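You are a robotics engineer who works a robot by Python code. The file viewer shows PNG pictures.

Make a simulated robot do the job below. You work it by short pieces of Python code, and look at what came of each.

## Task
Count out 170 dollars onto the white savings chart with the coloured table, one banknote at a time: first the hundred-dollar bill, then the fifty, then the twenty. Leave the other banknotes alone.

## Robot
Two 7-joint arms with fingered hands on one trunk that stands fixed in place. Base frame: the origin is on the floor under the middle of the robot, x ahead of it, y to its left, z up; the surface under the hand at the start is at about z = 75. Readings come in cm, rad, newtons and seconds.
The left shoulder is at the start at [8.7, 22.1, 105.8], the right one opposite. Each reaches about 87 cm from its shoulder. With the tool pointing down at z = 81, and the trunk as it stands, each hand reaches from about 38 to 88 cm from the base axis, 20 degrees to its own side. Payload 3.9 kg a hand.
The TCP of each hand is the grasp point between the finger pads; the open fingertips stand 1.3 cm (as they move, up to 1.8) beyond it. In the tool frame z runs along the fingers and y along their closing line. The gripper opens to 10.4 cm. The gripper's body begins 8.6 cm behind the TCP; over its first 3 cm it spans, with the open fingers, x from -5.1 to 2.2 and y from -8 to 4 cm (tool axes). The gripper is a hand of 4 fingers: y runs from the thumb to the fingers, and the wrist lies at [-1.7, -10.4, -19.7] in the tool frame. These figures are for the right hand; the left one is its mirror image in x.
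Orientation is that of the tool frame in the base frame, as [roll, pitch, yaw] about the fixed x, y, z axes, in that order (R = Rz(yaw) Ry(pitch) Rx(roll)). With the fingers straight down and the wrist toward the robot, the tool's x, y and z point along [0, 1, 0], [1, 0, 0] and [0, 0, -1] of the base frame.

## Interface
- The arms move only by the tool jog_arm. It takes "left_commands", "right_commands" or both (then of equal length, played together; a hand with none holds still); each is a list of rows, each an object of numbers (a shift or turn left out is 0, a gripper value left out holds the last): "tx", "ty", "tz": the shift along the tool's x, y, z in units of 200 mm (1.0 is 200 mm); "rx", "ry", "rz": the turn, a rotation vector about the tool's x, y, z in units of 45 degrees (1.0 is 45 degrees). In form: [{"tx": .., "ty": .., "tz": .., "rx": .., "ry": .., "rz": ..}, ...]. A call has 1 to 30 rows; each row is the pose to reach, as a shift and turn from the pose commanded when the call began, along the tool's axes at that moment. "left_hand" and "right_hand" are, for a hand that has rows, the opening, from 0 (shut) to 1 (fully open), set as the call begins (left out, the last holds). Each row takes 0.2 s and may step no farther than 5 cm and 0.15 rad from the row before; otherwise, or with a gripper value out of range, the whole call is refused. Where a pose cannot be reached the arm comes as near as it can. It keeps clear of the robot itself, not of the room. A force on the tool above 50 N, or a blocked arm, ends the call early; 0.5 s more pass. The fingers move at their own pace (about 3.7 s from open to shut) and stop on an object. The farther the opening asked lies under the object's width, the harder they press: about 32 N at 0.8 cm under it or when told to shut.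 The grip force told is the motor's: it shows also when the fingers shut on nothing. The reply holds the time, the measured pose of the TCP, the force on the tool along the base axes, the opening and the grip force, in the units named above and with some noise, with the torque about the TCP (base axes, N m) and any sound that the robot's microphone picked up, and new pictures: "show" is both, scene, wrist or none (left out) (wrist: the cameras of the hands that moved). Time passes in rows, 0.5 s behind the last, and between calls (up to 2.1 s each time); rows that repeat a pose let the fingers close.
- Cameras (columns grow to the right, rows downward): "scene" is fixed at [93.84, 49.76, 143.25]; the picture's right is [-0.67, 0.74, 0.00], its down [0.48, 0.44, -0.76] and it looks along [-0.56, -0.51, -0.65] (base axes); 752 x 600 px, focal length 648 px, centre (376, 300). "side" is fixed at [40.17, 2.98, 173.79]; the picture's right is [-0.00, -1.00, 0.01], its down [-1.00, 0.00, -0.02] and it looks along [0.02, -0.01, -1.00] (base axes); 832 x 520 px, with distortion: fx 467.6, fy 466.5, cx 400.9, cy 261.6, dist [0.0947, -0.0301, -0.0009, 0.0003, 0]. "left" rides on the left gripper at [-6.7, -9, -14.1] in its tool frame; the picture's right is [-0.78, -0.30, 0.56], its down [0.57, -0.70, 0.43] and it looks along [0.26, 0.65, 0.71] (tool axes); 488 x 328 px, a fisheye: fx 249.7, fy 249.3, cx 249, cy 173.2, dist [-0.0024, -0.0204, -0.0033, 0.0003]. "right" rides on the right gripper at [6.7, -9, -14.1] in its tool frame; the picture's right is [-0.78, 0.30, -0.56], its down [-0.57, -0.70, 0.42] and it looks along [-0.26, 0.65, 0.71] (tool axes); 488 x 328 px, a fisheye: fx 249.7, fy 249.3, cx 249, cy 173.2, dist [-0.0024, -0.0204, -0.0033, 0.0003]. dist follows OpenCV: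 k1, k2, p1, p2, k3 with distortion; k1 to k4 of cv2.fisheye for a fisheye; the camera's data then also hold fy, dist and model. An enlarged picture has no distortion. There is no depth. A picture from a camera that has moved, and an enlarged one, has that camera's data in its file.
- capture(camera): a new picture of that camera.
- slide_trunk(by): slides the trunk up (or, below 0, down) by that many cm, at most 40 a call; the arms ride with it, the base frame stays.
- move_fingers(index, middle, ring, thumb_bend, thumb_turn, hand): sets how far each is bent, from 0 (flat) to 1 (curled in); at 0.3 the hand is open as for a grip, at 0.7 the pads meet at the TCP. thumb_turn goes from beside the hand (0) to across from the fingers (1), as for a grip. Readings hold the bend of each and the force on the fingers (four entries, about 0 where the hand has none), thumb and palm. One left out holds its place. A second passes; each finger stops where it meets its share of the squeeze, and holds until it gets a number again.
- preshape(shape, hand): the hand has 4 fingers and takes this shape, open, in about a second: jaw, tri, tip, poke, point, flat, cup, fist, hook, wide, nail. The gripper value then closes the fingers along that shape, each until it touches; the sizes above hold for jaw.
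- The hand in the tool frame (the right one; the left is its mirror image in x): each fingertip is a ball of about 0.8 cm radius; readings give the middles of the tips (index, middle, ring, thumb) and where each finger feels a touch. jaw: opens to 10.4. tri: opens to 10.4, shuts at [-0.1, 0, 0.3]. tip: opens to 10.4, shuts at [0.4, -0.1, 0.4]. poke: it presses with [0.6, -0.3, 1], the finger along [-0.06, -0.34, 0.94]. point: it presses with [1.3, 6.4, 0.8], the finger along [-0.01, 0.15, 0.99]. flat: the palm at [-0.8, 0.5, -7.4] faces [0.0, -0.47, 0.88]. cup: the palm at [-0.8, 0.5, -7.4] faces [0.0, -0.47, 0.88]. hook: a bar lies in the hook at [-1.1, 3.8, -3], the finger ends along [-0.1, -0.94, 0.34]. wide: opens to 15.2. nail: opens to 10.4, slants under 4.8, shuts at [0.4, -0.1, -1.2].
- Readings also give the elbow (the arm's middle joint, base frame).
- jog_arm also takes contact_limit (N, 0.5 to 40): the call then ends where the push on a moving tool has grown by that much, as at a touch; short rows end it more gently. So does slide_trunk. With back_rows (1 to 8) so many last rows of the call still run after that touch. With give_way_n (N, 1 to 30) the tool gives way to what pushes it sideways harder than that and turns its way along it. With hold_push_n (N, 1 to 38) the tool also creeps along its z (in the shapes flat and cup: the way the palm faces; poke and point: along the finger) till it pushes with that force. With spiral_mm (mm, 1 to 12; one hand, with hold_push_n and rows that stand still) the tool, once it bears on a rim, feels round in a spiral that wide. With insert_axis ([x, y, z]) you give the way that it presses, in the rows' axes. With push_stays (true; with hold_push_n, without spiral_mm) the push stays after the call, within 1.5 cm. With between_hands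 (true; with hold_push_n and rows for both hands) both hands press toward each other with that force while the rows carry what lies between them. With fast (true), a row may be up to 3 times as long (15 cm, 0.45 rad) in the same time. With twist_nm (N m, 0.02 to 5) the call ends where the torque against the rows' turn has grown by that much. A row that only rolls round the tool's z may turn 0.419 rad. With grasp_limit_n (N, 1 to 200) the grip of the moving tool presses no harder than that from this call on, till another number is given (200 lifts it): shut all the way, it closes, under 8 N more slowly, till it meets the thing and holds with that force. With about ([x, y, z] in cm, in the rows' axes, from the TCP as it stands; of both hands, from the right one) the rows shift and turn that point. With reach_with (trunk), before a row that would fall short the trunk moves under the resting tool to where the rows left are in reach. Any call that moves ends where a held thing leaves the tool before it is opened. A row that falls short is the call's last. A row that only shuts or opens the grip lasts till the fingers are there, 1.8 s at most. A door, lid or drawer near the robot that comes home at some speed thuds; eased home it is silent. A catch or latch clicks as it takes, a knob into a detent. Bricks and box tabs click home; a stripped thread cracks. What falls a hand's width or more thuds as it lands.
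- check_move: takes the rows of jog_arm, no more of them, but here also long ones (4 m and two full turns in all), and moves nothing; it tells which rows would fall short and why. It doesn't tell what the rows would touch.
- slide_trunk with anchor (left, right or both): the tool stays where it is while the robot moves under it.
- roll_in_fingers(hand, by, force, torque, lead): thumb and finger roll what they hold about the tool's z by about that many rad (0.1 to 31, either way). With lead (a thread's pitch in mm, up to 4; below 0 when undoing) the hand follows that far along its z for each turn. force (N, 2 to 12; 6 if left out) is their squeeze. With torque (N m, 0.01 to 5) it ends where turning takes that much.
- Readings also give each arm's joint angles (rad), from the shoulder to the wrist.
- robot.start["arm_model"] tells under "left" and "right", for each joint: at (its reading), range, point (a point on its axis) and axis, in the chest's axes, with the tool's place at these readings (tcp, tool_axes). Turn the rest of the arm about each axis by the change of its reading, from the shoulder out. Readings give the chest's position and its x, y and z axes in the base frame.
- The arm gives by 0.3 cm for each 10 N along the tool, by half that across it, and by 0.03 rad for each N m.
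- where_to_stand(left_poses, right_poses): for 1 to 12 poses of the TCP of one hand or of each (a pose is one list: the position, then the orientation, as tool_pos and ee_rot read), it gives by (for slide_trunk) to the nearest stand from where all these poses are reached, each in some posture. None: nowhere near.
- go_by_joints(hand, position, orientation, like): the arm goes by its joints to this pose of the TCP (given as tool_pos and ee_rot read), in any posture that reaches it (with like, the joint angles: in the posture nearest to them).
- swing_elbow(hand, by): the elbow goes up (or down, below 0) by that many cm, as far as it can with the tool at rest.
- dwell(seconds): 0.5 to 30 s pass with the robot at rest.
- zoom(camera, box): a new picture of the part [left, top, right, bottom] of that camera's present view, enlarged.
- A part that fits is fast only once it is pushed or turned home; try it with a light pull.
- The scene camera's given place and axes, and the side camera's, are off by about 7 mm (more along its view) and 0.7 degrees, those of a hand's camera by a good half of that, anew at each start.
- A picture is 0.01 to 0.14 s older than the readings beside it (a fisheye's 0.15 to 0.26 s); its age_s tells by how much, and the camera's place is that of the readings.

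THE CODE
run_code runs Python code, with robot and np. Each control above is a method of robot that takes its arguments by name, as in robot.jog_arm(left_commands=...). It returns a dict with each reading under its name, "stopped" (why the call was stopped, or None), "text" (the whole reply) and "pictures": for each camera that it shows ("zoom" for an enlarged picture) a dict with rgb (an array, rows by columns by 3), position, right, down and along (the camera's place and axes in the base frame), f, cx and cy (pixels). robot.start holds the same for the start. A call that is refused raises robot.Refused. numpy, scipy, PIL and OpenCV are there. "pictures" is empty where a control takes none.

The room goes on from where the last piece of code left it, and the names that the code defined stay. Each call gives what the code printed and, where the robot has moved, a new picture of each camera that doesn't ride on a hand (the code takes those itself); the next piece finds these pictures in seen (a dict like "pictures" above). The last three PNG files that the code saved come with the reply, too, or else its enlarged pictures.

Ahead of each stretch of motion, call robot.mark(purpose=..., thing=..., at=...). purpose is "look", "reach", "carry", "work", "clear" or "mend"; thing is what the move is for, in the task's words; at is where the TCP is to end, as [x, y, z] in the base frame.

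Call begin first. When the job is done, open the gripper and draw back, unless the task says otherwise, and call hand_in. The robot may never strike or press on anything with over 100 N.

Request:
begin()

```text
The code runs in /workdir/runs/start0.
clock: 0.0
left_tool_pos: [60.3, 12.88, 98.65]
left_ee_rot: [-3.141, 0.0, 1.571]
left_wrist_force: [0.1, -0.8, -0.1]
left_wrist_torque: [0.01, 0.03, 0.01]
left_gripper_width: 10.35
left_grasp_force: 0.0
left_shape: jaw
left_bend: [0.3, 0.3, 0.3, 0.3, 0.98]
left_finger forces: [0.0, 0.0, 0.0, 0.0, 0.1, 0.0]
left_fingertips: [[-1.18, 5.88, 0.33], [1.05, 6.03, 0.44], [3.52, 6.02, 0.01], [-0.02, -6.04, 0.11]]
left_joint angles: [0.951, 0.672, -0.461, 1.963, 0.709, -1.871, 0.874]
left_elbow: [32.44, 34.99, 95.34]
right_tool_pos: [54.17, -27.34, 93.09]
right_ee_rot: [3.141, 0.0, 1.571]
right_wrist_force: [0.3, 0.3, -0.5]
right_wrist_torque: [0.04, 0.04, 0.02]
right_gripper_width: 10.35
right_grasp_force: 0.1
right_shape: jaw
right_bend: [0.3, 0.3, 0.3, 0.3, 0.98]
right_finger forces: [0.0, 0.0, 0.0, 0.0, 0.0, 0.0]
right_fingertips: [[1.22, 5.9, 0.31], [-1.06, 6.04, 0.35], [-3.55, 5.99, 0.0], [0.01, -5.97, 0.11]]
right_joint angles: [0.511, 1.452, -0.321, 2.276, 1.119, -1.339, 0.922]
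right_elbow: [16.6, -49.88, 103.54]
trunk travel left (down, up): [-50.2, 43.8]
chest position: [0.07, -0.08, 104.91]
chest axes: [[1.0, -0.0002, -0.0002], [0.0002, 1.0, 0.0001], [0.0002, -0.0001, 1.0]]
at 0 s; pictures: scene, side
```

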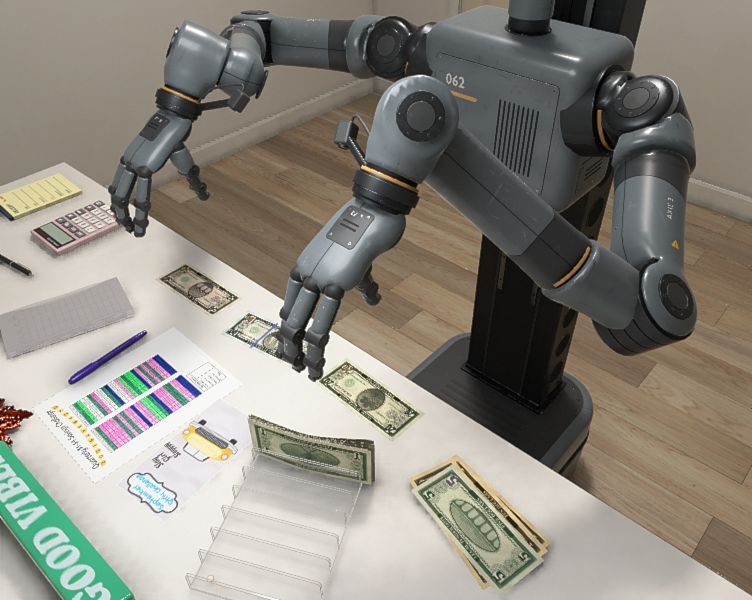

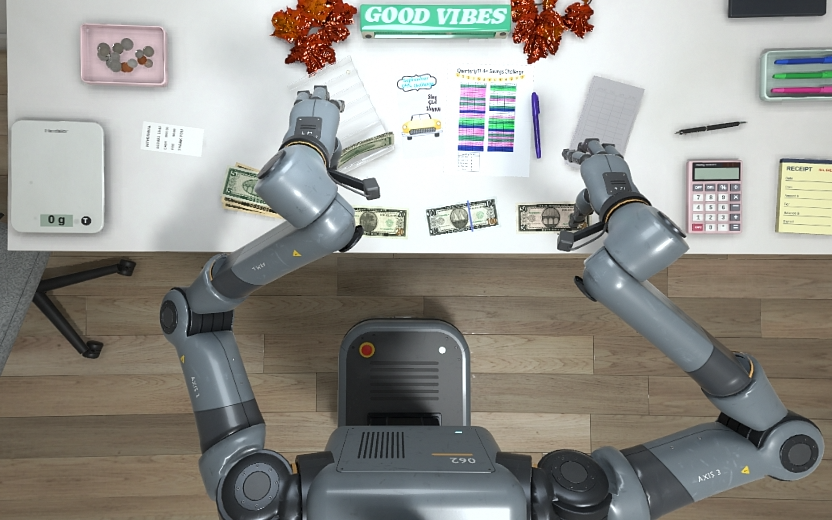

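```python
from PIL import Image
import cv2
def sv(p,name): Image.fromarray(p['rgb']).save(name)
r=robot.zoom(camera='side',box=[330,170,610,270]); sv(r['pictures']['zoom'],'a.png'); Z1=r['pictures']['zoom']
r=robot.zoom(camera='scene',box=[140,240,300,370]); sv(r['pictures']['zoom'],'b.png')
r=robot.zoom(camera='scene',box=[290,330,450,460]); sv(r['pictures']['zoom'],'c.png')
print({k:v for k,v in Z1.items() if k!='rgb'}, Z1['rgb'].shape)
print(robot.start.keys())
print(robot.start['arm_model'])
```

```text
{'position': array([ 40.17,   2.98, 173.79]), 'right': array([-2.000e-04, -9.999e-01,  1.300e-02]), 'down': array([-0.9998,  0.    , -0.0186]), 'along': array([ 0.0186, -0.013 , -0.9997]), 'f': 1408.1, 'cx': 212.9, 'cy': 383.8, 'age_s': 0.121} (518, 832, 3)
dict_keys(['stopped', 'text', 'clock', 'left_tool_pos', 'left_ee_rot', 'left_wrist_force', 'left_wrist_torque', 'left_gripper_width', 'left_grasp_force', 'left_shape', 'left_bend', 'left_finger forces', 'left_fingertips', 'left_joint angles', 'left_elbow', 'right_tool_pos', 'right_ee_rot', 'right_wrist_force', 'right_wrist_torque', 'right_gripper_width', 'right_grasp_force', 'right_shape', 'right_bend', 'right_finger forces', 'right_fingertips', 'right_joint angles', 'right_elbow', 'trunk travel left (down, up)', 'chest position', 'chest axes', 'pictures', 'arm_model'])
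{'left': {'at': [0.95051, 0.67108, -0.46042, 1.96367, 0.70808, -1.87134, 0.87511], 'range': [[-1.15192, 2.96706], [-0.40143, 2.56563], [-2.56563, 2.56563], [0.03491, 2.51327], [-2.86234, 2.86234], [-2.00713, 2.00713], [-3.00197, 3.00197]], 'point': [[6.98, 15.36, 0.01], [8.65, 22.06, 0.83], [15.23, 26.45, -2.73], [32.53, 34.97, -9.59], [38.76, 27.7, -3.57], [49.76, 14.67, 13.29], [53.06, 14.67, 8.89]], 'axis': [[0.0001, -0.9554, -0.2955], [0.5811, -0.2404, 0.7775], [-0.7584, -0.5065, 0.4102], [0.0063, -0.635, -0.7725], [-0.3118, 0.7328, -0.6049], [-0.6131, -0.6415, -0.4611], [-0.601, 0.0, 0.7992]], 'slides': [False, False, False, False, False, False, False], 'tcp': [60.18, 12.99, -6.37], 'tool_axes': [[-0.0006, 1.0, -0.0004], [1.0, 0.0006, -0.001], [-0.001, -0.0004, -1.0]]}, 'right': {'at': [0.51173, 1.45176, -0.32132, 2.27678, 1.11893, -1.33902, 0.92188], 'range': [[-1.15192, 2.96706], [-0.40143, 2.56563], [-2.56563, 2.56563], [0.03491, 2.51327], [-2.86234, 2.86234], [-2.00713, 2.00713], [-3.00197, 3.00197]], 'point': [[6.98, -15.35, 0.01], [7.99, -22.22, 0.26], [9.72, -30.7, -0.34], [16.63, -49.93, -1.24], [25.59, -43.33, 0.79], [43.59, -29.08, 7.7], [46.9, -29.08, 3.3]], 'axis': [[-0.0001, -0.9553, 0.2956], [-0.8718, -0.1447, -0.4679], [0.1992, -0.9775, -0.0689], [-0.1491, -0.0997, 0.9838], [0.6078, 0.7755, 0.1707], [0.6366, -0.6044, 0.479], [0.6016, 0.0005, -0.7988]], 'slides': [False, False, False, False, False, False, False], 'tcp': [54.03, -27.39, -11.96], 'tool_axes': [[-0.0003, 1.0, 0.0005], [1.0, 0.0003, -0.0003], [-0.0003, 0.0005, -1.0]]}}
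at 0 s; pictures: a.png, b.png, c.png
```

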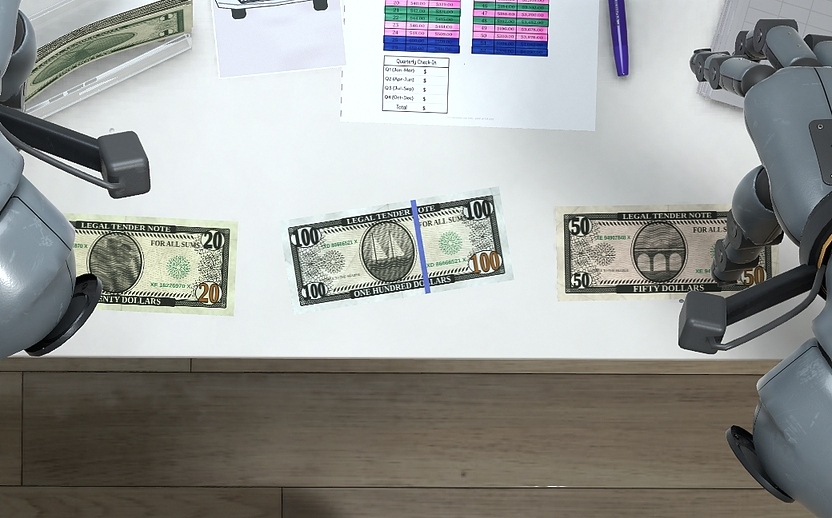

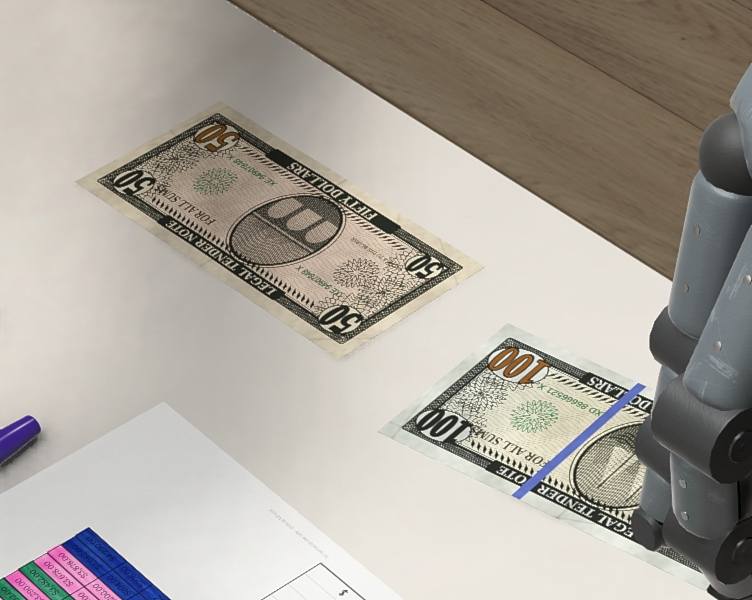

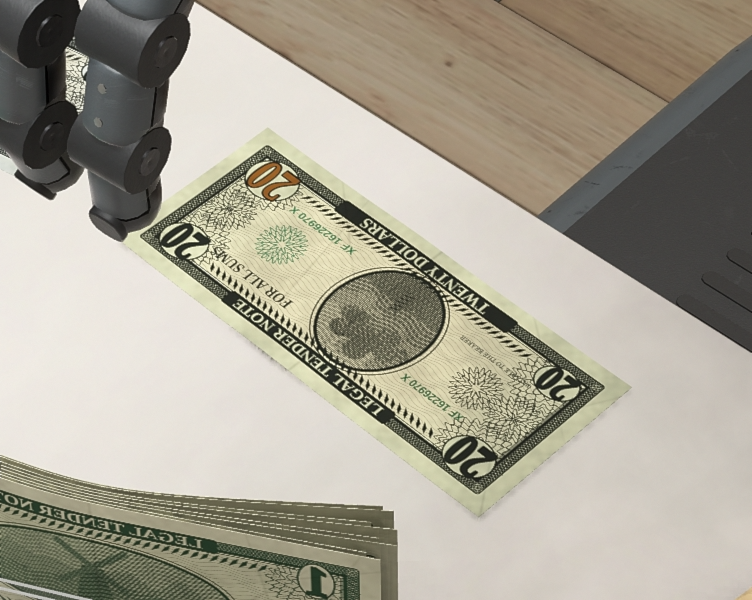

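```python
def ray(p,u,v):
    if 'dist' in p and p.get('dist') is not None and np.any(p['dist']):
        K=np.array([[p['f'],0,p['cx']],[0,p.get('fy',p['f']),p['cy']],[0,0,1.]])
        pt=np.array([[[u,v]]],float)
        if 'fish' in str(p.get('model','')):
            x,y=cv2.fisheye.undistortPoints(pt,K,np.array(p['dist'],float))[0,0]
        else:
            x,y=cv2.undistortPoints(pt,K,np.array(p['dist'],float))[0,0]
    else:
        x=(u-p['cx'])/p['f']; y=(v-p['cy'])/p['f']
    d=np.array(p['along'])+x*np.array(p['right'])+y*np.array(p['down'])
    return np.array(p['position'],float),d/np.linalg.norm(d)
def onz(p,u,v,z=75.):
    o,d=ray(p,u,v); return o+d*(z-o[2])/d[2]
def tri(a,b):
    (o1,d1),(o2,d2)=a,b
    t=np.linalg.lstsq(np.c_[d1,-d2],o2-o1,rcond=None)[0]
    p1=o1+t[0]*d1;p2=o2+t[1]*d2
    return (p1+p2)/2,np.linalg.norm(p1-p2)
np.set_printoptions(precision=2,suppress=True)
for n,pts in {'100':[(284,222),(499,187),(514,279),(299,314)],'50':[(556,207),(558,300)],'20':[(238,221),(234,316)],'edge':[(100,357),(400,358),(700,359)],'chart':[(340,122),(595,131)]}.items():
    print(n,[onz(Z1,*q) for q in pts])
Zb=robot.zoom(camera='scene',box=[140,240,300,370])['pictures']['zoom']
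Zc=robot.zoom(camera='scene',box=[290,330,450,460])['pictures']['zoom']
for a,P,b in [((556,207),Zb,(338,360)),((558,300),Zb,(485,267)),((499,187),Zb,(377,431)),((514,279),Zb,(505,322)),((595,131),Zb,(164,402)),((234,316),Zc,(269,127))]:
    print(tri(ray(Z1,*a),ray(P,*b)), onz(Z1,*a), onz(P,*b))
print('50',[onz(Zb,*q) for q in [(75,181),(220,100)]])
print('20',[onz(Zc,*q) for q in [(632,387),(477,518)]])
print('edge',[onz(Zc,*q) for q in [(195,3),(750,352)]],[onz(Zb,*q) for q in [(230,2),(668,278)]])
r=robot.zoom(camera='side',box=[380,50,580,190]); sv(r['pictures']['zoom'],'a.png'); Z2=r['pictures']['zoom']
r=robot.capture(camera='right'); sv(r['pictures']['right'],'b.png')
r=robot.capture(camera='left'); sv(r['pictures']['left'],'c.png')
print(r['text'])
```

```text
100 [array([53.4 , -3.31, 75.  ]), array([ 55.9 , -18.49,  75.  ]), array([ 49.4 , -19.53,  75.  ]), array([46.92, -4.36, 75.  ])]
50 [array([ 54.49, -22.52,  75.  ]), array([ 47.92, -22.63,  75.  ])]
20 [array([53.46, -0.07, 75.  ]), array([46.77,  0.21, 75.  ])]
edge [array([43.89,  9.61, 75.  ]), array([ 43.82, -11.46,  75.  ]), array([ 43.76, -32.66,  75.  ])]
chart [array([60.47, -7.27, 75.  ]), array([ 59.88, -25.31,  75.  ])]
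(array([ 54.48, -22.75,  73.  ]), np.float64(0.7910703616320205)) [ 54.49 -22.52  75.  ] [ 55.39 -20.33  75.  ]
(array([ 47.81, -22.88,  73.02]), np.float64(0.7345014974144359)) [ 47.92 -22.63  75.  ] [ 48.91 -20.5   75.  ]
(array([ 55.89, -18.61,  73.2 ]), np.float64(0.7762496269705048)) [ 55.9  -18.49  75.  ] [ 56.65 -16.5   75.  ]
(array([ 49.34, -19.71,  73.21]), np.float64(0.6156992354054689)) [ 49.4  -19.53  75.  ] [ 50.31 -17.67  75.  ]
(array([ 59.9 , -25.53,  72.99]), np.float64(0.9845175696686586)) [ 59.88 -25.31  75.  ] [ 60.6  -22.92  75.  ]
(array([46.66,  0.38, 73.86]), np.float64(0.544274013633544)) [46.77  0.21 75.  ] [47.27  1.4  75.  ]
50 [array([ 55.93, -35.39,  75.  ]), array([ 49.48, -35.59,  75.  ])]
20 [array([47.7 , 16.62, 75.  ]), array([54.26, 16.38, 75.  ])]
edge [array([44.81, -4.45, 75.  ]), array([44.33, 18.36, 75.  ])] [array([ 45.45, -40.67,  75.  ]), array([ 44.95, -15.28,  75.  ])]
taken
at 0 s; pictures: a.png, b.png, c.png
```

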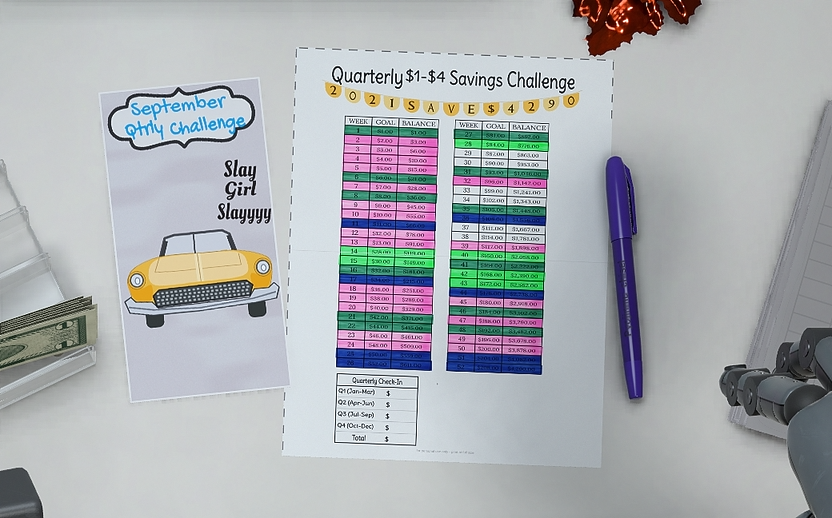

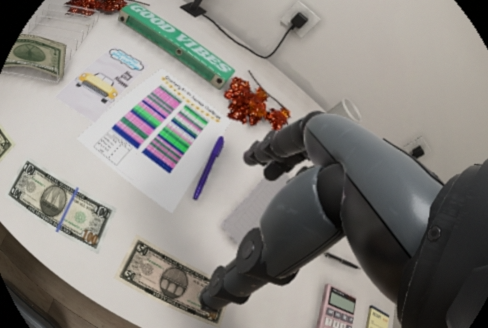

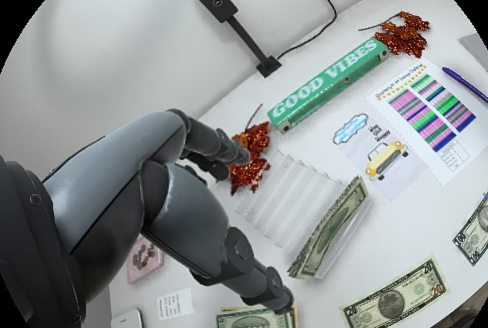

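```python
ZR=robot.zoom(camera='right',box=[0,130,240,328])['pictures']['zoom']; sv(ZR,'a.png')
ZL=robot.zoom(camera='left',box=[320,180,488,328])['pictures']['zoom']; sv(ZL,'b.png')
Zd=robot.zoom(camera='scene',box=[20,310,270,510])['pictures']['zoom']; sv(Zd,'c.png')
for P in (ZR,ZL): print({k:v for k,v in P.items() if k!='rgb'}, P['rgb'].shape)
```

```text
{'position': array([ 45.08, -20.59, 107.03]), 'right': array([ 0.3 , -0.78,  0.56]), 'down': array([-0.7 , -0.57, -0.42]), 'along': array([ 0.65, -0.26, -0.72]), 'f': 200.1, 'cx': 428.9, 'cy': 58.7, 'age_s': 0.236} (488, 488, 3)
{'position': array([ 51.32,   6.39, 112.74]), 'right': array([-0.3 , -0.78, -0.56]), 'down': array([-0.7 ,  0.57, -0.42]), 'along': array([ 0.65,  0.26, -0.71]), 'f': 230.6, 'cx': -6.6, 'cy': -6.6, 'age_s': 0.185} (488, 488, 3)
at 0 s; pictures: a.png, b.png, c.png
```

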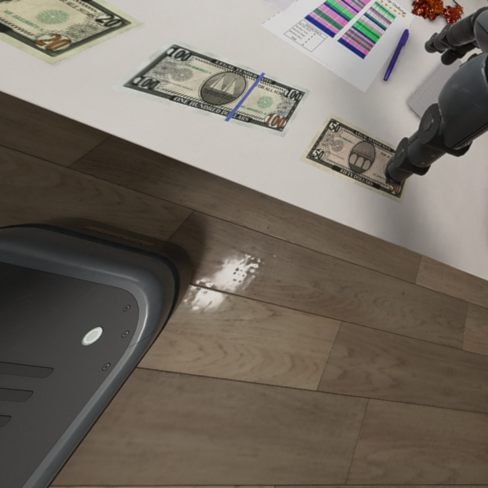

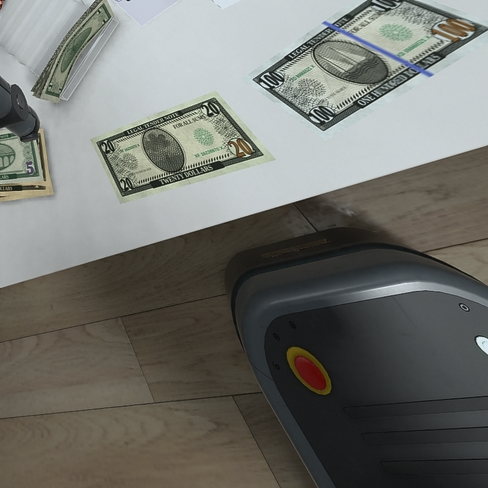

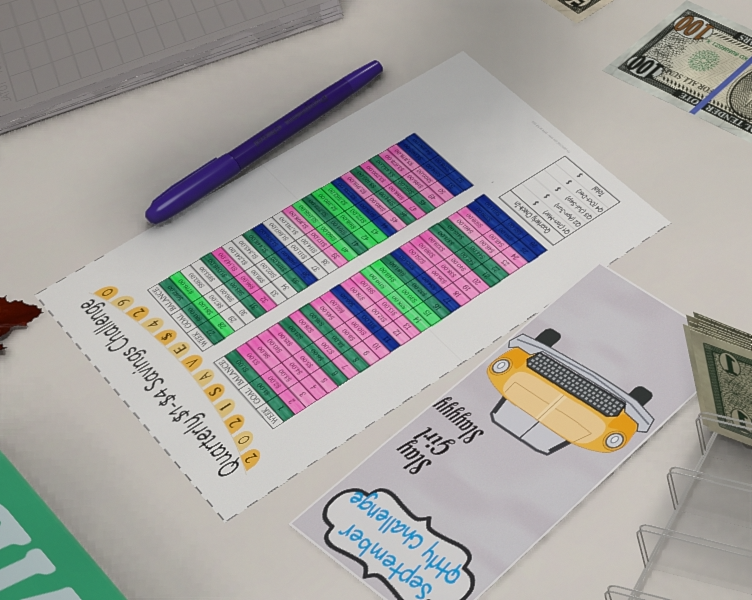

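```python
from scipy.optimize import least_squares
from scipy.spatial.transform import Rotation as Rot
# corner names: F far / N near, L / R
obs=[('side',Z1,{'100FL':(284,222),'100FR':(499,187),'100NR':(514,279),'100NL':(299,314),'50FL':(556,207),'50NL':(558,300),'20FR':(238,221),'20NR':(234,316),'cNL':(340,122),'cNR':(595,131),'b1':(413,200),'b2':(428,293)}),
('side',Z2,{'cFL':(296,47),'cFR':(613,60),'cNL':(282,455),'cNR':(601,468)}),
('scene',Zb,{'50FL':(338,360),'50NL':(485,267),'100FR':(377,431),'100NR':(505,322),'cNR':(164,402),'50FR':(75,181),'50NR':(220,100),'b1':(517,497),'b2':(643,385)}),
('scene',Zc,{'20NR':(269,127),'20NL':(632,387),'20FL':(477,518)}),
('scene',Zd,{'cNR':(463,51),'cNL':(671,222),'cFL':(224,520),'cFR':(36,294)}),
('right',ZR,{'20FR':(144,23),'20NR':(51,64),'50FL':(331,112),'50NL':(301,159),'50NR':(402,201),'cNR':(363,92),'b1':(263,73),'b2':(228,122)}),
('left',ZL,{'20FL':(91,139),'20NL':(120,203),'20FR':(217,90),'20NR':(276,159),'b1':(324,23),'b2':(432,75)})]
names=sorted({k for _,_,d in obs for k in d}); cams=['side','scene','right','left']
def proj(P,X,c=np.zeros(6)):
    A=np.array([P['right'],P['down'],P['along']],float)
    q=A@(np.array(X)-P['position'])-c[:3]
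    q=Rot.from_rotvec(c[3:]).inv().apply(q)
    return np.array([P['cx']+P['f']*q[0]/q[2],P['cy']+P['f']*q[1]/q[2]])
x0=[]
for n in names:
    for _,P,d in obs:
        if n in d: x0+=list(onz(P,*d[n])[:2]); break
x0=np.r_[np.zeros(24),75,x0]
def res(x):
    C={c:x[6*i:6*i+6] for i,c in enumerate(cams)}; z=x[24]; pts={n:np.r_[x[25+2*i:27+2*i],z] for i,n in enumerate(names)}
    r=[]
    for c,P,d in obs:
        for n,uv in d.items(): r+=list((proj(P,pts[n],C[c])-uv)/1.2)
    for c in cams:
        s=1 if c in('side','scene') else .55
        r+=list(C[c][:3]/(np.array([.45,.45,.9])*s))+list(C[c][3:]/(np.radians(.45)*s))
    r.append((z-75)/1.)
    return np.array(r)
S=least_squares(res,x0); x=S.x
CAL={c:x[6*i:6*i+6] for i,c in enumerate(cams)}; ZT=x[24]; PT={n:x[25+2*i:27+2*i] for i,n in enumerate(names)}
print(S.cost,ZT,np.sqrt(np.diag(np.linalg.inv(S.jac.T@S.jac)))[24:29])
for c in cams: print(c,CAL[c][:3],np.degrees(CAL[c][3:]))
for n in names: print(n,PT[n])
for b in ['100','50','20','c']:
    FL,FR,NL,NR=[PT[b+k] for k in ['FL','FR','NL','NR']]
    L=(FL+NL-FR-NR)/2; W=(FL+FR-NL-NR)/2
    print(b,(FL+FR+NL+NR)/4,np.linalg.norm(L),np.linalg.norm(W),np.degrees(np.arctan2(L[1],L[0])))
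```

```text
16.161248353276314 75.21589913697333 [0.37 0.25 0.22 0.25 0.24]
side [-0.03 -0.08  1.13] [-0.22 -0.07 -0.39]
scene [ 0.08  0.08 -0.49] [ 0.69 -0.01  0.6 ]
right [ 0.21 -0.01 -0.14] [-0.19  0.3   0.12]
left [-0.01  0.14  0.11] [-0.21 -0.14 -0.11]
100FL [52.97 -3.01]
100FR [ 55.6  -17.97]
100NL [46.59 -4.09]
100NR [ 49.14 -19.11]
20FL [53.68 15.7 ]
20FR [52.99  0.16]
20NL [47.06 16.  ]
20NR [46.39  0.47]
50FL [ 54.25 -21.93]
50FR [ 54.6  -37.51]
50NL [ 47.67 -22.08]
50NR [ 48.03 -37.66]
b1 [ 54.53 -11.94]
b2 [ 48.1  -13.05]
cFL [82.85 -7.57]
cFR [ 82.32 -25.25]
cNL [60.02 -6.87]
cNR [ 59.52 -24.62]
100 [ 51.08 -11.05] 15.205429052685227 6.512422566385554 99.80737862491907
50 [ 51.14 -29.79] 15.58395209803324 6.575683285320058 91.3095067080538
20 [50.03  8.08] 15.549703312080185 6.615333727333382 87.48714362470139
c [ 71.18 -16.08] 17.718798368559213 22.82246213949715 88.35092473227861
at 0 s; pictures: none, as the robot has not moved
```

```python
def Rtool(ang,tilt=0,roll=0):
    # ang: heading (deg) of the tool's y in the base; tilt: fingers lean away from the robot; roll about tool x
    R=Rot.from_euler('xyz',[np.pi,0,np.pi/2+np.radians(ang)])
    return Rot.from_rotvec([0,-np.radians(tilt),0])*R*Rot.from_rotvec([np.radians(roll),0,0])
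CMD={h:(np.array(robot.start[h+'_tool_pos'],float),Rot.from_euler('xyz',robot.start[h+'_ee_rot'])) for h in('left','right')}
def row(p0,R0,p,R):
    t=R0.inv().apply(np.array(p,float)-p0)/20; w=(R0.inv()*R).as_rotvec()/(np.pi/4)
    return dict(tx=float(t[0]),ty=float(t[1]),tz=float(t[2]),rx=float(w[0]),ry=float(w[1]),rz=float(w[2]))
def chk(h,poses):
    p0,R0=CMD[h]
    r=robot.check_move(**{h+'_commands':[row(p0,R0,p,R) for p,R in poses]}); print(h,r['text']); return r
for X,t in [(70,0),(73,15),(76,25),(77.5,30)]:
    print(X,t); chk('right',[([51,-11,81],Rtool(99.5)),([51,-11,76.7],Rtool(99.5)),([52,-11,84],Rtool(99.5)),([X,-16,82],Rtool(88.4,t)),([X,-16,77],Rtool(88.4,t))])
chk('right',[([51,-29.8,81],Rtool(91.3)),([51,-29.8,76.7],Rtool(91.3))])
for X,t in [(64.5,0),(64.5,10),(66,15)]:
    print(X,t); chk('left',[([50,8,84],Rtool(-92.5)),([50,8,76.7],Rtool(-92.5)),([50,8,84],Rtool(-92.5)),([X,-16,82],Rtool(-91.6,t)),([X,-16,77],Rtool(-91.6,t))])
sv(robot.zoom(camera='scene',box=[95,130,225,245])['pictures']['zoom'],'a.png')
sv(robot.zoom(camera='scene',box=[265,260,395,390])['pictures']['zoom'],'b.png')
sv(robot.zoom(camera='scene',box=[170,390,420,600])['pictures']['zoom'],'c.png')
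```

```text
70 0
right every row is in reach
right fingertips at the last pose, as now bent (base frame): [[68.8, -10.1, 76.6], [71.1, -10.1, 76.5], [73.5, -10.2, 76.9], [69.7, -22.0, 76.8]]
73 15
right every row is in reach
right fingertips at the last pose, as now bent (base frame): [[71.9, -10.1, 76.3], [74.2, -10.1, 76.8], [76.4, -10.2, 77.8], [72.7, -22.0, 76.7]]
76 25
right every row is in reach
right fingertips at the last pose, as now bent (base frame): [[75.0, -10.1, 76.2], [77.2, -10.1, 77.0], [79.2, -10.2, 78.4], [75.7, -22.0, 76.7]]
77.5 30
right every row is in reach
right fingertips at the last pose, as now bent (base frame): [[76.6, -10.1, 76.1], [78.7, -10.1, 77.1], [80.5, -10.2, 78.7], [77.3, -22.0, 76.7]]
right every row is in reach
right fingertips at the last pose, as now bent (base frame): [[49.5, -24.0, 76.3], [51.8, -23.8, 76.2], [54.2, -23.9, 76.6], [51.0, -35.8, 76.5]]
64.5 0
left every row is in reach
left fingertips at the last pose, as now bent (base frame): [[63.0, -21.8, 76.6], [65.3, -21.9, 76.5], [67.7, -22.0, 76.9], [64.6, -9.9, 76.8]]
64.5 10
left every row is in reach
left fingertips at the last pose, as now bent (base frame): [[63.1, -21.8, 76.4], [65.4, -21.9, 76.7], [67.7, -22.0, 77.5], [64.6, -9.9, 76.8]]
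66 15
left every row is in reach
left fingertips at the last pose, as now bent (base frame): [[64.7, -21.8, 76.3], [66.9, -21.9, 76.8], [69.1, -22.0, 77.8], [66.1, -9.9, 76.9]]
at 0 s; pictures: scene, side, a.png, b.png, c.png
```

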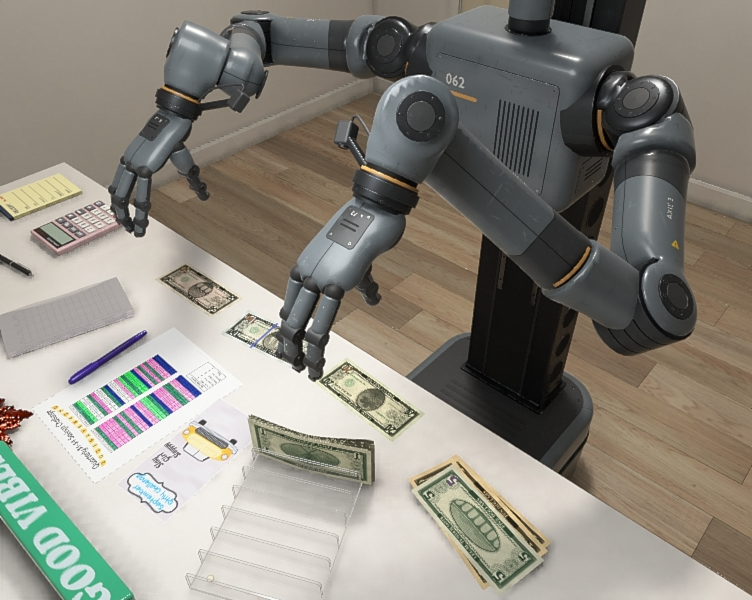

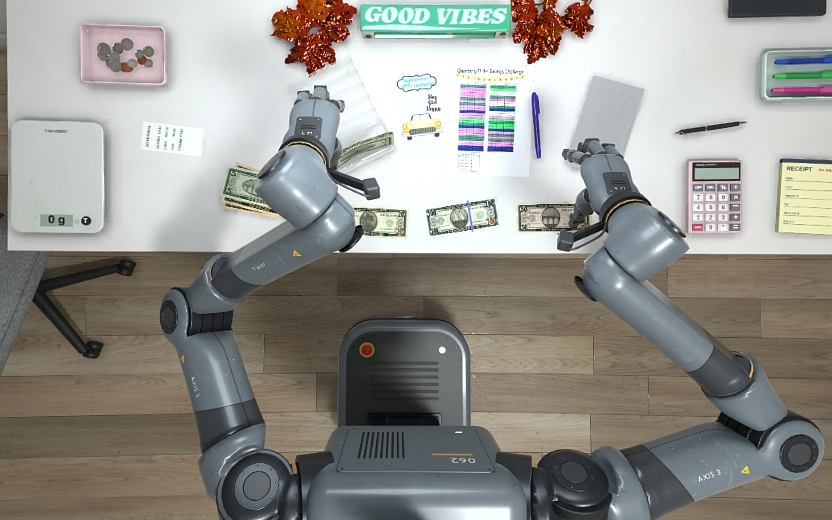

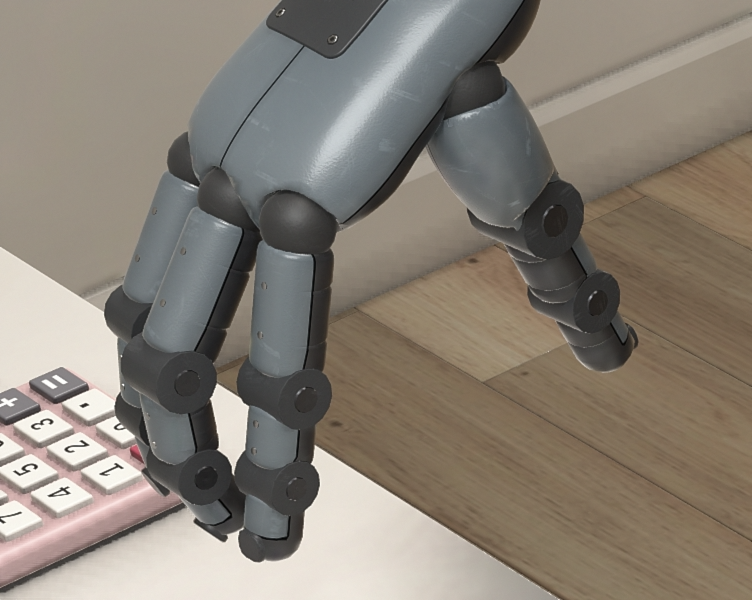

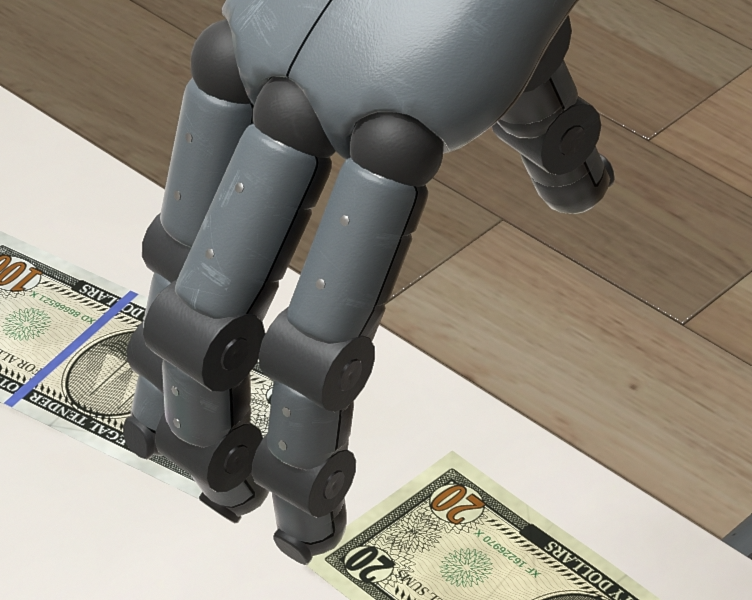

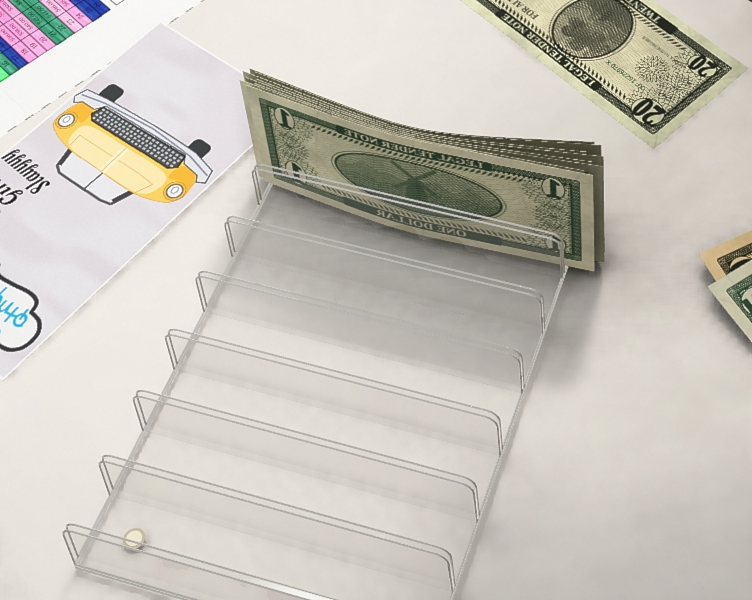

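```python
from scipy.interpolate import PchipInterpolator
LOG=[]
def show(r,h):
    print('t',r['clock'],'stop',r['stopped'],'pos',r[h+'_tool_pos'],'rot',r[h+'_ee_rot'],'F',r[h+'_wrist_force'],'T',r[h+'_wrist_torque'])
    print('  w',r[h+'_gripper_width'],'g',r[h+'_grasp_force'],'ff',r[h+'_finger forces'],'tips',r[h+'_fingertips'],'bend',r[h+'_bend'])
    for k in r:
        if k not in robot.start and k.startswith(h): print('  ',k,r[k])
def bez(P,s):
    P=[np.array(p,float) for p in P]
    while len(P)>1: P=[a*(1-s)+b*s for a,b in zip(P,P[1:])]
    return P[0]
def curve(h,ctrl,R1,n,rs=(0,1)):
    p0,R0=CMD[h]; w=(R0.inv()*R1).as_rotvec(); out=[]
    for i in range(1,n+1):
        u=i/n; s=0.45*u+0.55*(3*u*u-2*u**3)
        sr=np.clip((s-rs[0])/(rs[1]-rs[0]),0,1)
        out.append((bez([p0]+list(ctrl),s),R0*Rot.from_rotvec(w*sr)))
    return out
def play(h,poses,grip=None,meas=False,**kw):
    p0,R0=CMD[h]
    a={h+'_commands':[row(p0,R0,p,R) for p,R in poses]}
    if grip is not None: a[h+'_hand']=grip
    r=robot.jog_arm(**a,**kw); LOG.append(r)
    if r['stopped'] or meas or 'hold_push_n' in kw:
        CMD[h]=(np.array(r[h+'_tool_pos'],float),poses[-1][1] if not r['stopped'] else Rot.from_euler('xyz',r[h+'_ee_rot']))
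    else: CMD[h]=(np.array(poses[-1][0],float),poses[-1][1])
    show(r,h); return r
R100=Rtool(99.5); P100=np.array([50.8,-11.1,78.3])
robot.mark(purpose='reach',thing='hundred-dollar bill',at=[50.8,-11.1,76.8])
r=play('right',curve('right',[[51.5,-14,90],[50.8,-11.1,84],P100],R100,16),grip=0.68,show='wrist')
print(r['text'])
sv(r['pictures']['right'],'a.png')
sv(robot.zoom(camera='scene',box=[190,260,340,390])['pictures']['zoom'],'b.png')
sv(robot.zoom(camera='right',box=[130,110,330,328])['pictures']['zoom'],'c.png')
```

```text
t 3.6 stop None pos [50.71, -11.09, 78.07] rot [3.134, 0.001, -2.97] F [0.0, 0.4, -0.3] T [0.02, -0.02, -0.01]
  w 6.94 g 0.1 ff [0.0, 0.1, 0.0, 0.0, 0.1, 0.0] tips [[1.12, 4.33, 0.44], [-1.09, 4.34, 0.4], [-3.29, 4.31, -0.05], [-0.02, -4.36, 0.33]] bend [0.43, 0.43, 0.43, 0.44, 0.99]
   right joints allow a turn about the tool's z of [3.316, -2.618]
clock: 3.6
left_tool_pos: [60.34, 12.89, 98.61]
left_ee_rot: [-3.141, 0.0, 1.571]
left_wrist_force: [-0.7, 0.0, 0.6]
left_wrist_torque: [0.01, 0.0, 0.04]
left_gripper_width: 10.35
left_grasp_force: 0.0
left_shape: jaw
left_bend: [0.3, 0.3, 0.3, 0.3, 0.98]
left_finger forces: [0.1, 0.1, 0.0, 0.0, 0.0, 0.1]
left_fingertips: [[-1.18, 5.88, 0.33], [1.05, 6.03, 0.44], [3.52, 6.02, 0.01], [-0.02, -6.04, 0.11]]
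left_joint angles: [0.951, 0.67, -0.461, 1.963, 0.707, -1.871, 0.874]
left_elbow: [32.47, 34.76, 95.18]
right_tool_pos: [50.71, -11.09, 78.07]
right_ee_rot: [3.134, 0.001, -2.97]
right_wrist_force: [0.0, 0.4, -0.3]
right_wrist_torque: [0.02, -0.02, -0.01]
right_gripper_width: 6.94
right_grasp_force: 0.1
right_shape: jaw
right_bend: [0.43, 0.43, 0.43, 0.44, 0.99]
right_finger forces: [0.0, 0.1, 0.0, 0.0, 0.1, 0.0]
right_fingertips: [[1.12, 4.33, 0.44], [-1.09, 4.34, 0.4], [-3.29, 4.31, -0.05], [-0.02, -4.36, 0.33]]
right_joint angles: [0.723, 0.949, -0.658, 1.902, 1.703, -1.353, -0.86]
right_elbow: [25.91, -42.55, 94.41]
right joints allow a turn about the tool's z of: [3.316, -2.618]
trunk travel left (down, up): [-50.2, 43.8]
chest position: [0.09, -0.07, 104.91]
chest axes: [[1.0, 0.0, -0.0004], [0.0, 1.0, 0.0], [0.0004, 0.0, 1.0]]
at 4 s; pictures: scene, side, a.png, b.png, c.png
```

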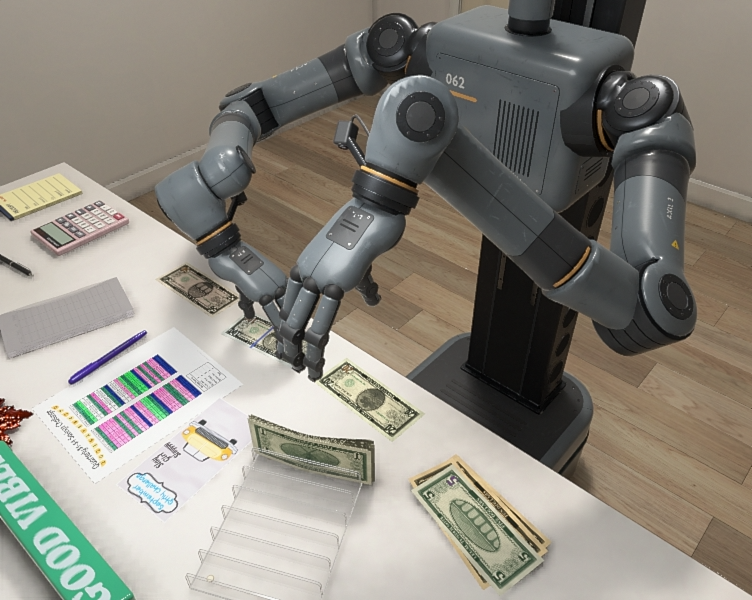

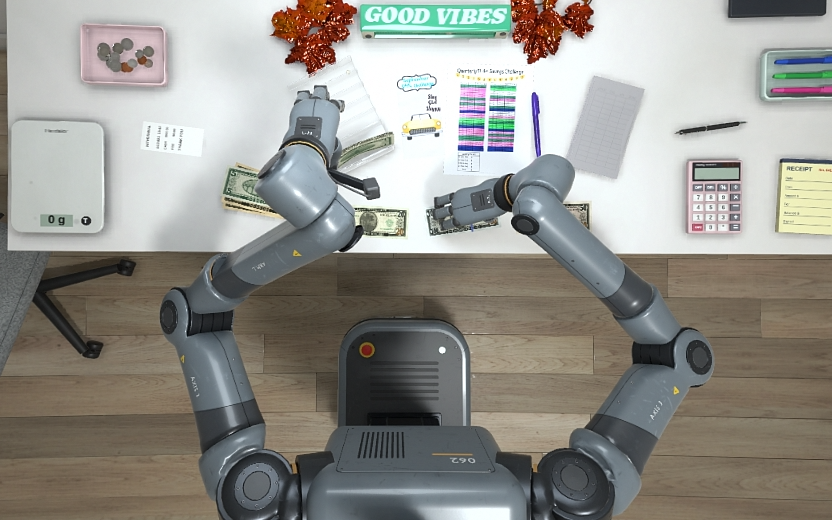

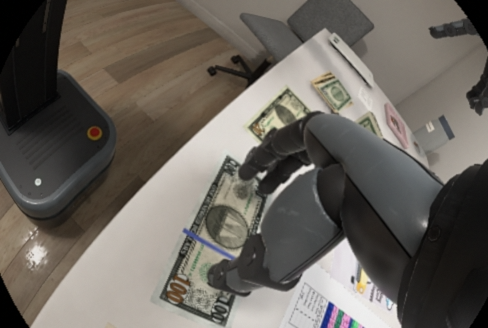

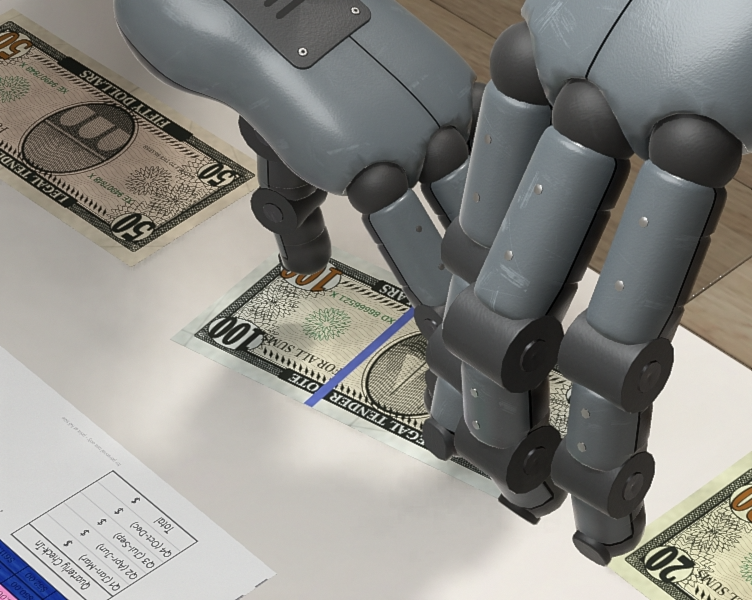

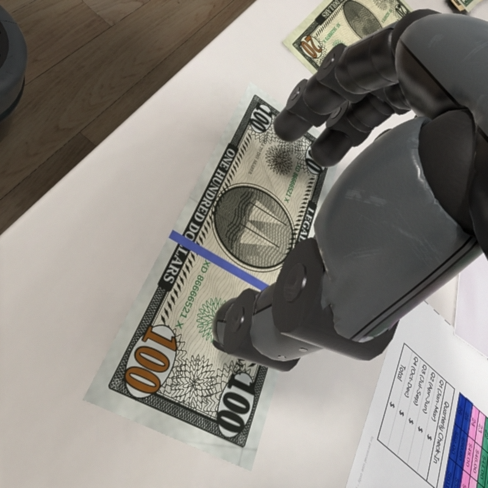

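```python
def cal(P,c):
    C=CAL[c]; A=np.array([P['right'],P['down'],P['along']],float)
    Q=dict(P); Q['position']=np.array(P['position'])+A.T@C[:3]
    B=Rot.from_rotvec(C[3:]).as_matrix().T@A
    Q['right'],Q['down'],Q['along']=B; return Q
W=robot.zoom(camera='right',box=[130,110,330,328])['pictures']['zoom']
for z in (74.7,75,75.3): print(z,[onz(cal(W,'right'),*q,z)[:2] for q in [(83,401),(251,469),(172,235),(252,82)]])
p0=CMD['right'][0]
r=play('right',[(p0+[0,0,-d],R100) for d in (0.5,1.0,1.3,1.5,1.65,1.8,1.95,2.1,2.25,2.4,2.55,2.7)],contact_limit=3,show='wrist')
sv(robot.zoom(camera='right',box=[130,110,330,328])['pictures']['zoom'],'c.png')
```

```text
74.7 [array([ 49.13, -19.24]), array([ 55.6 , -17.92]), array([ 48.06, -13.19]), array([46.28, -3.69])]
75 [array([ 49.07, -19.27]), array([ 55.43, -17.98]), array([ 48.02, -13.32]), array([46.27, -3.99])]
75.3 [array([ 49.02, -19.3 ]), array([ 55.26, -18.03]), array([ 47.98, -13.45]), array([46.26, -4.28])]
t 6.0 stop stopped in row 9 (right hand): the force on the tool changed by as much as was asked; the commanded pose now lies on the row's line, as far along as the tool got pos [50.67, -11.12, 76.24] rot [3.135, 0.001, -2.975] F [0.1, 0.0, 1.3] T [-0.01, -0.03, 0.0]
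  w 6.94 g 0.1 ff [0.1, 0.0, 0.1, 0.0, 0.0, 0.0] tips [[1.12, 4.33, 0.44], [-1.09, 4.34, 0.4], [-3.29, 4.31, -0.05], [-0.02, -4.36, 0.33]] bend [0.43, 0.43, 0.43, 0.44, 0.99]
   right joints allow a turn about the tool's z of [2.443, -2.618]
at 6 s; pictures: scene, side, c.png
```

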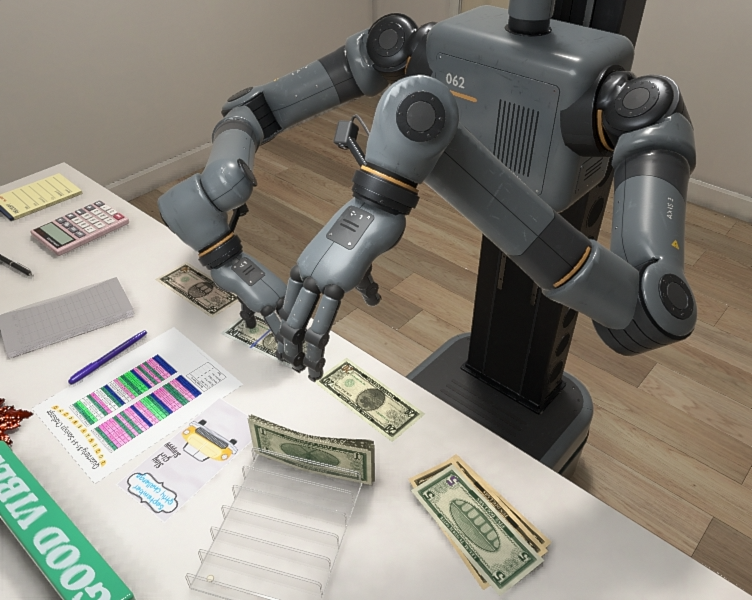

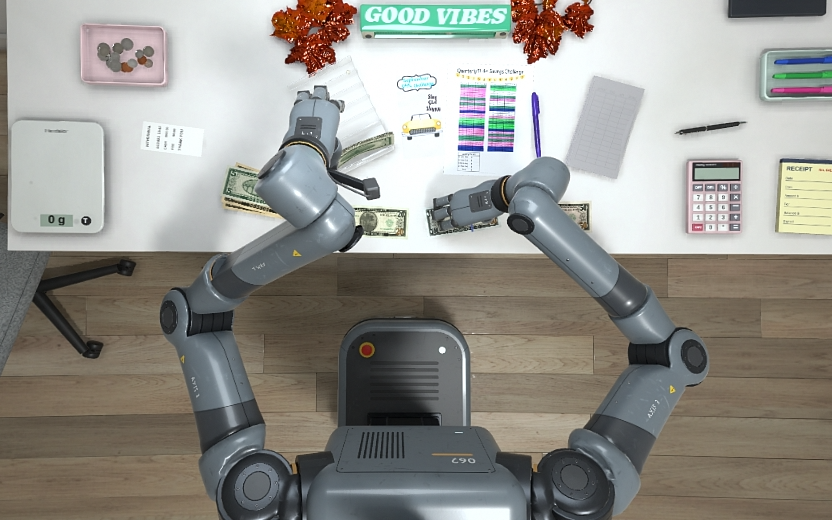

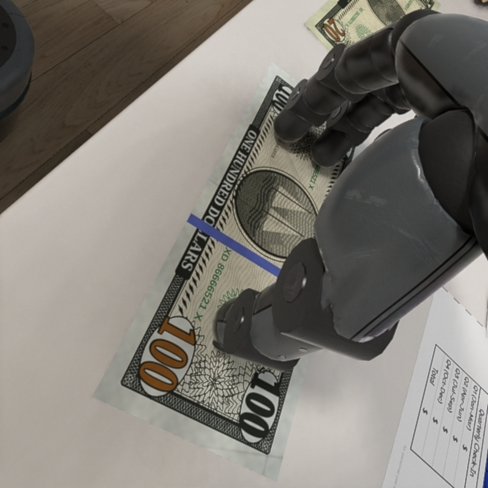

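```python
p0,R0=CMD['right']
r=play('right',[(p0,R0)]*4,hold_push_n=6)
print(r['text'])
```

```text
t 7.0 stop None pos [50.65, -11.1, 76.22] rot [3.133, 0.004, -2.975] F [0.1, -0.2, 6.8] T [0.24, -0.01, -0.01]
  w 6.94 g 0.1 ff [0.0, 0.8, 0.0, 0.0, 0.0, 0.1] tips [[1.12, 4.33, 0.44], [-1.09, 4.34, 0.4], [-3.29, 4.31, -0.05], [-0.02, -4.36, 0.33]] bend [0.43, 0.43, 0.43, 0.44, 0.99]
   right_mean force [0.25, 0.1, 4.45]
   right_touch [None, [-0.88, 4.25, 1.29], None, None]
   right joints allow a turn about the tool's z of [2.443, -2.618]
clock: 7.0
left_tool_pos: [60.26, 12.88, 98.66]
left_ee_rot: [3.14, 0.0, 1.571]
left_wrist_force: [0.3, 0.3, 0.4]
left_mean force: [-0.26, 0.15, -0.15]
left_wrist_torque: [0.0, 0.01, -0.01]
left_gripper_width: 10.35
left_grasp_force: 0.0
left_shape: jaw
left_bend: [0.3, 0.3, 0.3, 0.3, 0.98]
left_finger forces: [0.0, 0.0, 0.0, 0.0, 0.0, 0.1]
left_fingertips: [[-1.18, 5.88, 0.33], [1.05, 6.03, 0.44], [3.52, 6.02, 0.01], [-0.02, -6.04, 0.11]]
left_joint angles: [0.951, 0.67, -0.461, 1.963, 0.707, -1.871, 0.874]
left_elbow: [32.42, 34.94, 95.29]
right_tool_pos: [50.65, -11.1, 76.22]
right_ee_rot: [3.133, 0.004, -2.975]
right_wrist_force: [0.1, -0.2, 6.8]
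right_mean force: [0.25, 0.1, 4.45]
right_wrist_torque: [0.24, -0.01, -0.01]
right_gripper_width: 6.94
right_grasp_force: 0.1
right_shape: jaw
right_bend: [0.43, 0.43, 0.43, 0.44, 0.99]
right_finger forces: [0.0, 0.8, 0.0, 0.0, 0.0, 0.1]
right_fingertips: [[1.12, 4.33, 0.44], [-1.09, 4.34, 0.4], [-3.29, 4.31, -0.05], [-0.02, -4.36, 0.33]]
right_touch: [-, [-0.88, 4.25, 1.29], -, -]
right_joint angles: [0.696, 0.934, -0.675, 1.885, 1.676, -1.325, -0.888]
right_elbow: [25.79, -42.17, 93.67]
right joints allow a turn about the tool's z of: [2.443, -2.618]
trunk travel left (down, up): [-50.2, 43.8]
chest position: [-0.04, 0.05, 104.93]
chest axes: [[1.0, 0.0, 0.0005], [0.0, 1.0, -0.0001], [-0.0005, 0.0001, 1.0]]
at 7 s; pictures: scene, side
```

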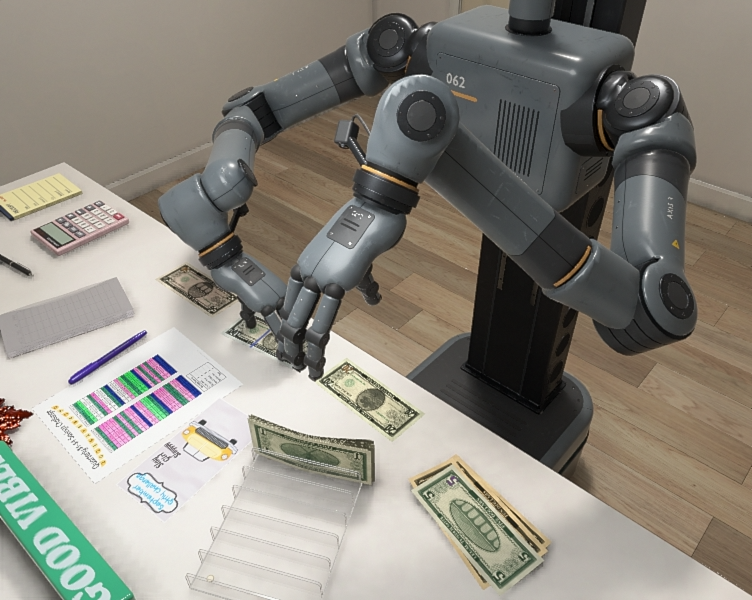

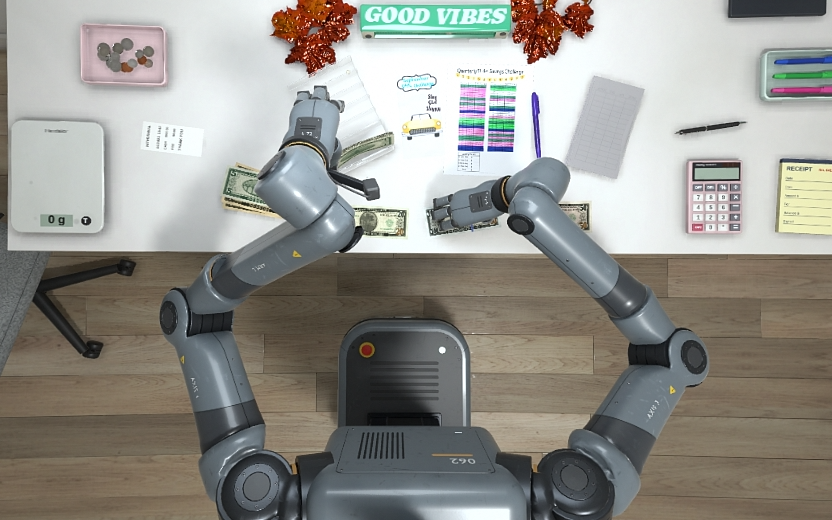

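```python
CMD['right']=(np.array([50.8,-11.1,76.2]),R100)
def play(h,poses,grip=None,**kw):
    p0,R0=CMD[h]
    a={h+'_commands':[row(p0,R0,p,R) for p,R in poses]}
    if grip is not None: a[h+'_hand']=grip
    r=robot.jog_arm(**a,**kw); LOG.append(r)
    p=np.array(poses[-1][0],float).copy()
    if r['stopped'] or 'hold_push_n' in kw:
        p[2]=r[h+'_tool_pos'][2]-0.03*r[h+'_wrist_force'][2]
    CMD[h]=(p,poses[-1][1])
    show(r,h)
    R=Rot.from_euler('xyz',r[h+'_ee_rot']); F=R.inv().apply(r[h+'_wrist_force']); T=R.inv().apply(r[h+'_wrist_torque'])
    if abs(F[2])>2: print('  centre of push (tool x,y)',-100*T[1]/F[2],100*T[0]/F[2])
    print('  tip z',[round(float((R.apply(t)+r[h+'_tool_pos'])[2]),2) for t in r[h+'_fingertips']])
    return r
p0,R0=CMD['right']
R1=R0*Rot.from_rotvec([-0.015,-0.03,0])
r=play('right',[(p0,R0*Rot.from_rotvec([-0.0075,-0.015,0]))]+[(p0,R1)]*3,hold_push_n=7)
```

```text
t 8.2 stop None pos [50.78, -11.32, 76.33] rot [3.135, 0.032, -2.976] F [0.1, -1.7, 7.2] T [-0.31, -0.06, 0.02]
  w 5.88 g 5.1 ff [0.1, 0.0, 0.1, 0.0, 5.1, 0.0] tips [[0.95, 3.48, 0.45], [-1.05, 3.81, 0.41], [-3.26, 3.72, 0.0], [-0.11, -3.57, 0.35]] bend [0.5, 0.47, 0.48, 0.46, 1.0]
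   right_mean force [-0.65, -0.07, 8.65]
   right_touch [None, None, None, [0.25, -4.11, 1.22]]
   right joints allow a turn about the tool's z of [2.443, -2.618]
  centre of push (tool x,y) -0.10926282706753733 -4.364931449243182
  tip z [75.87, 75.98, 76.46, 75.96]
at 8 s; pictures: scene, side
```

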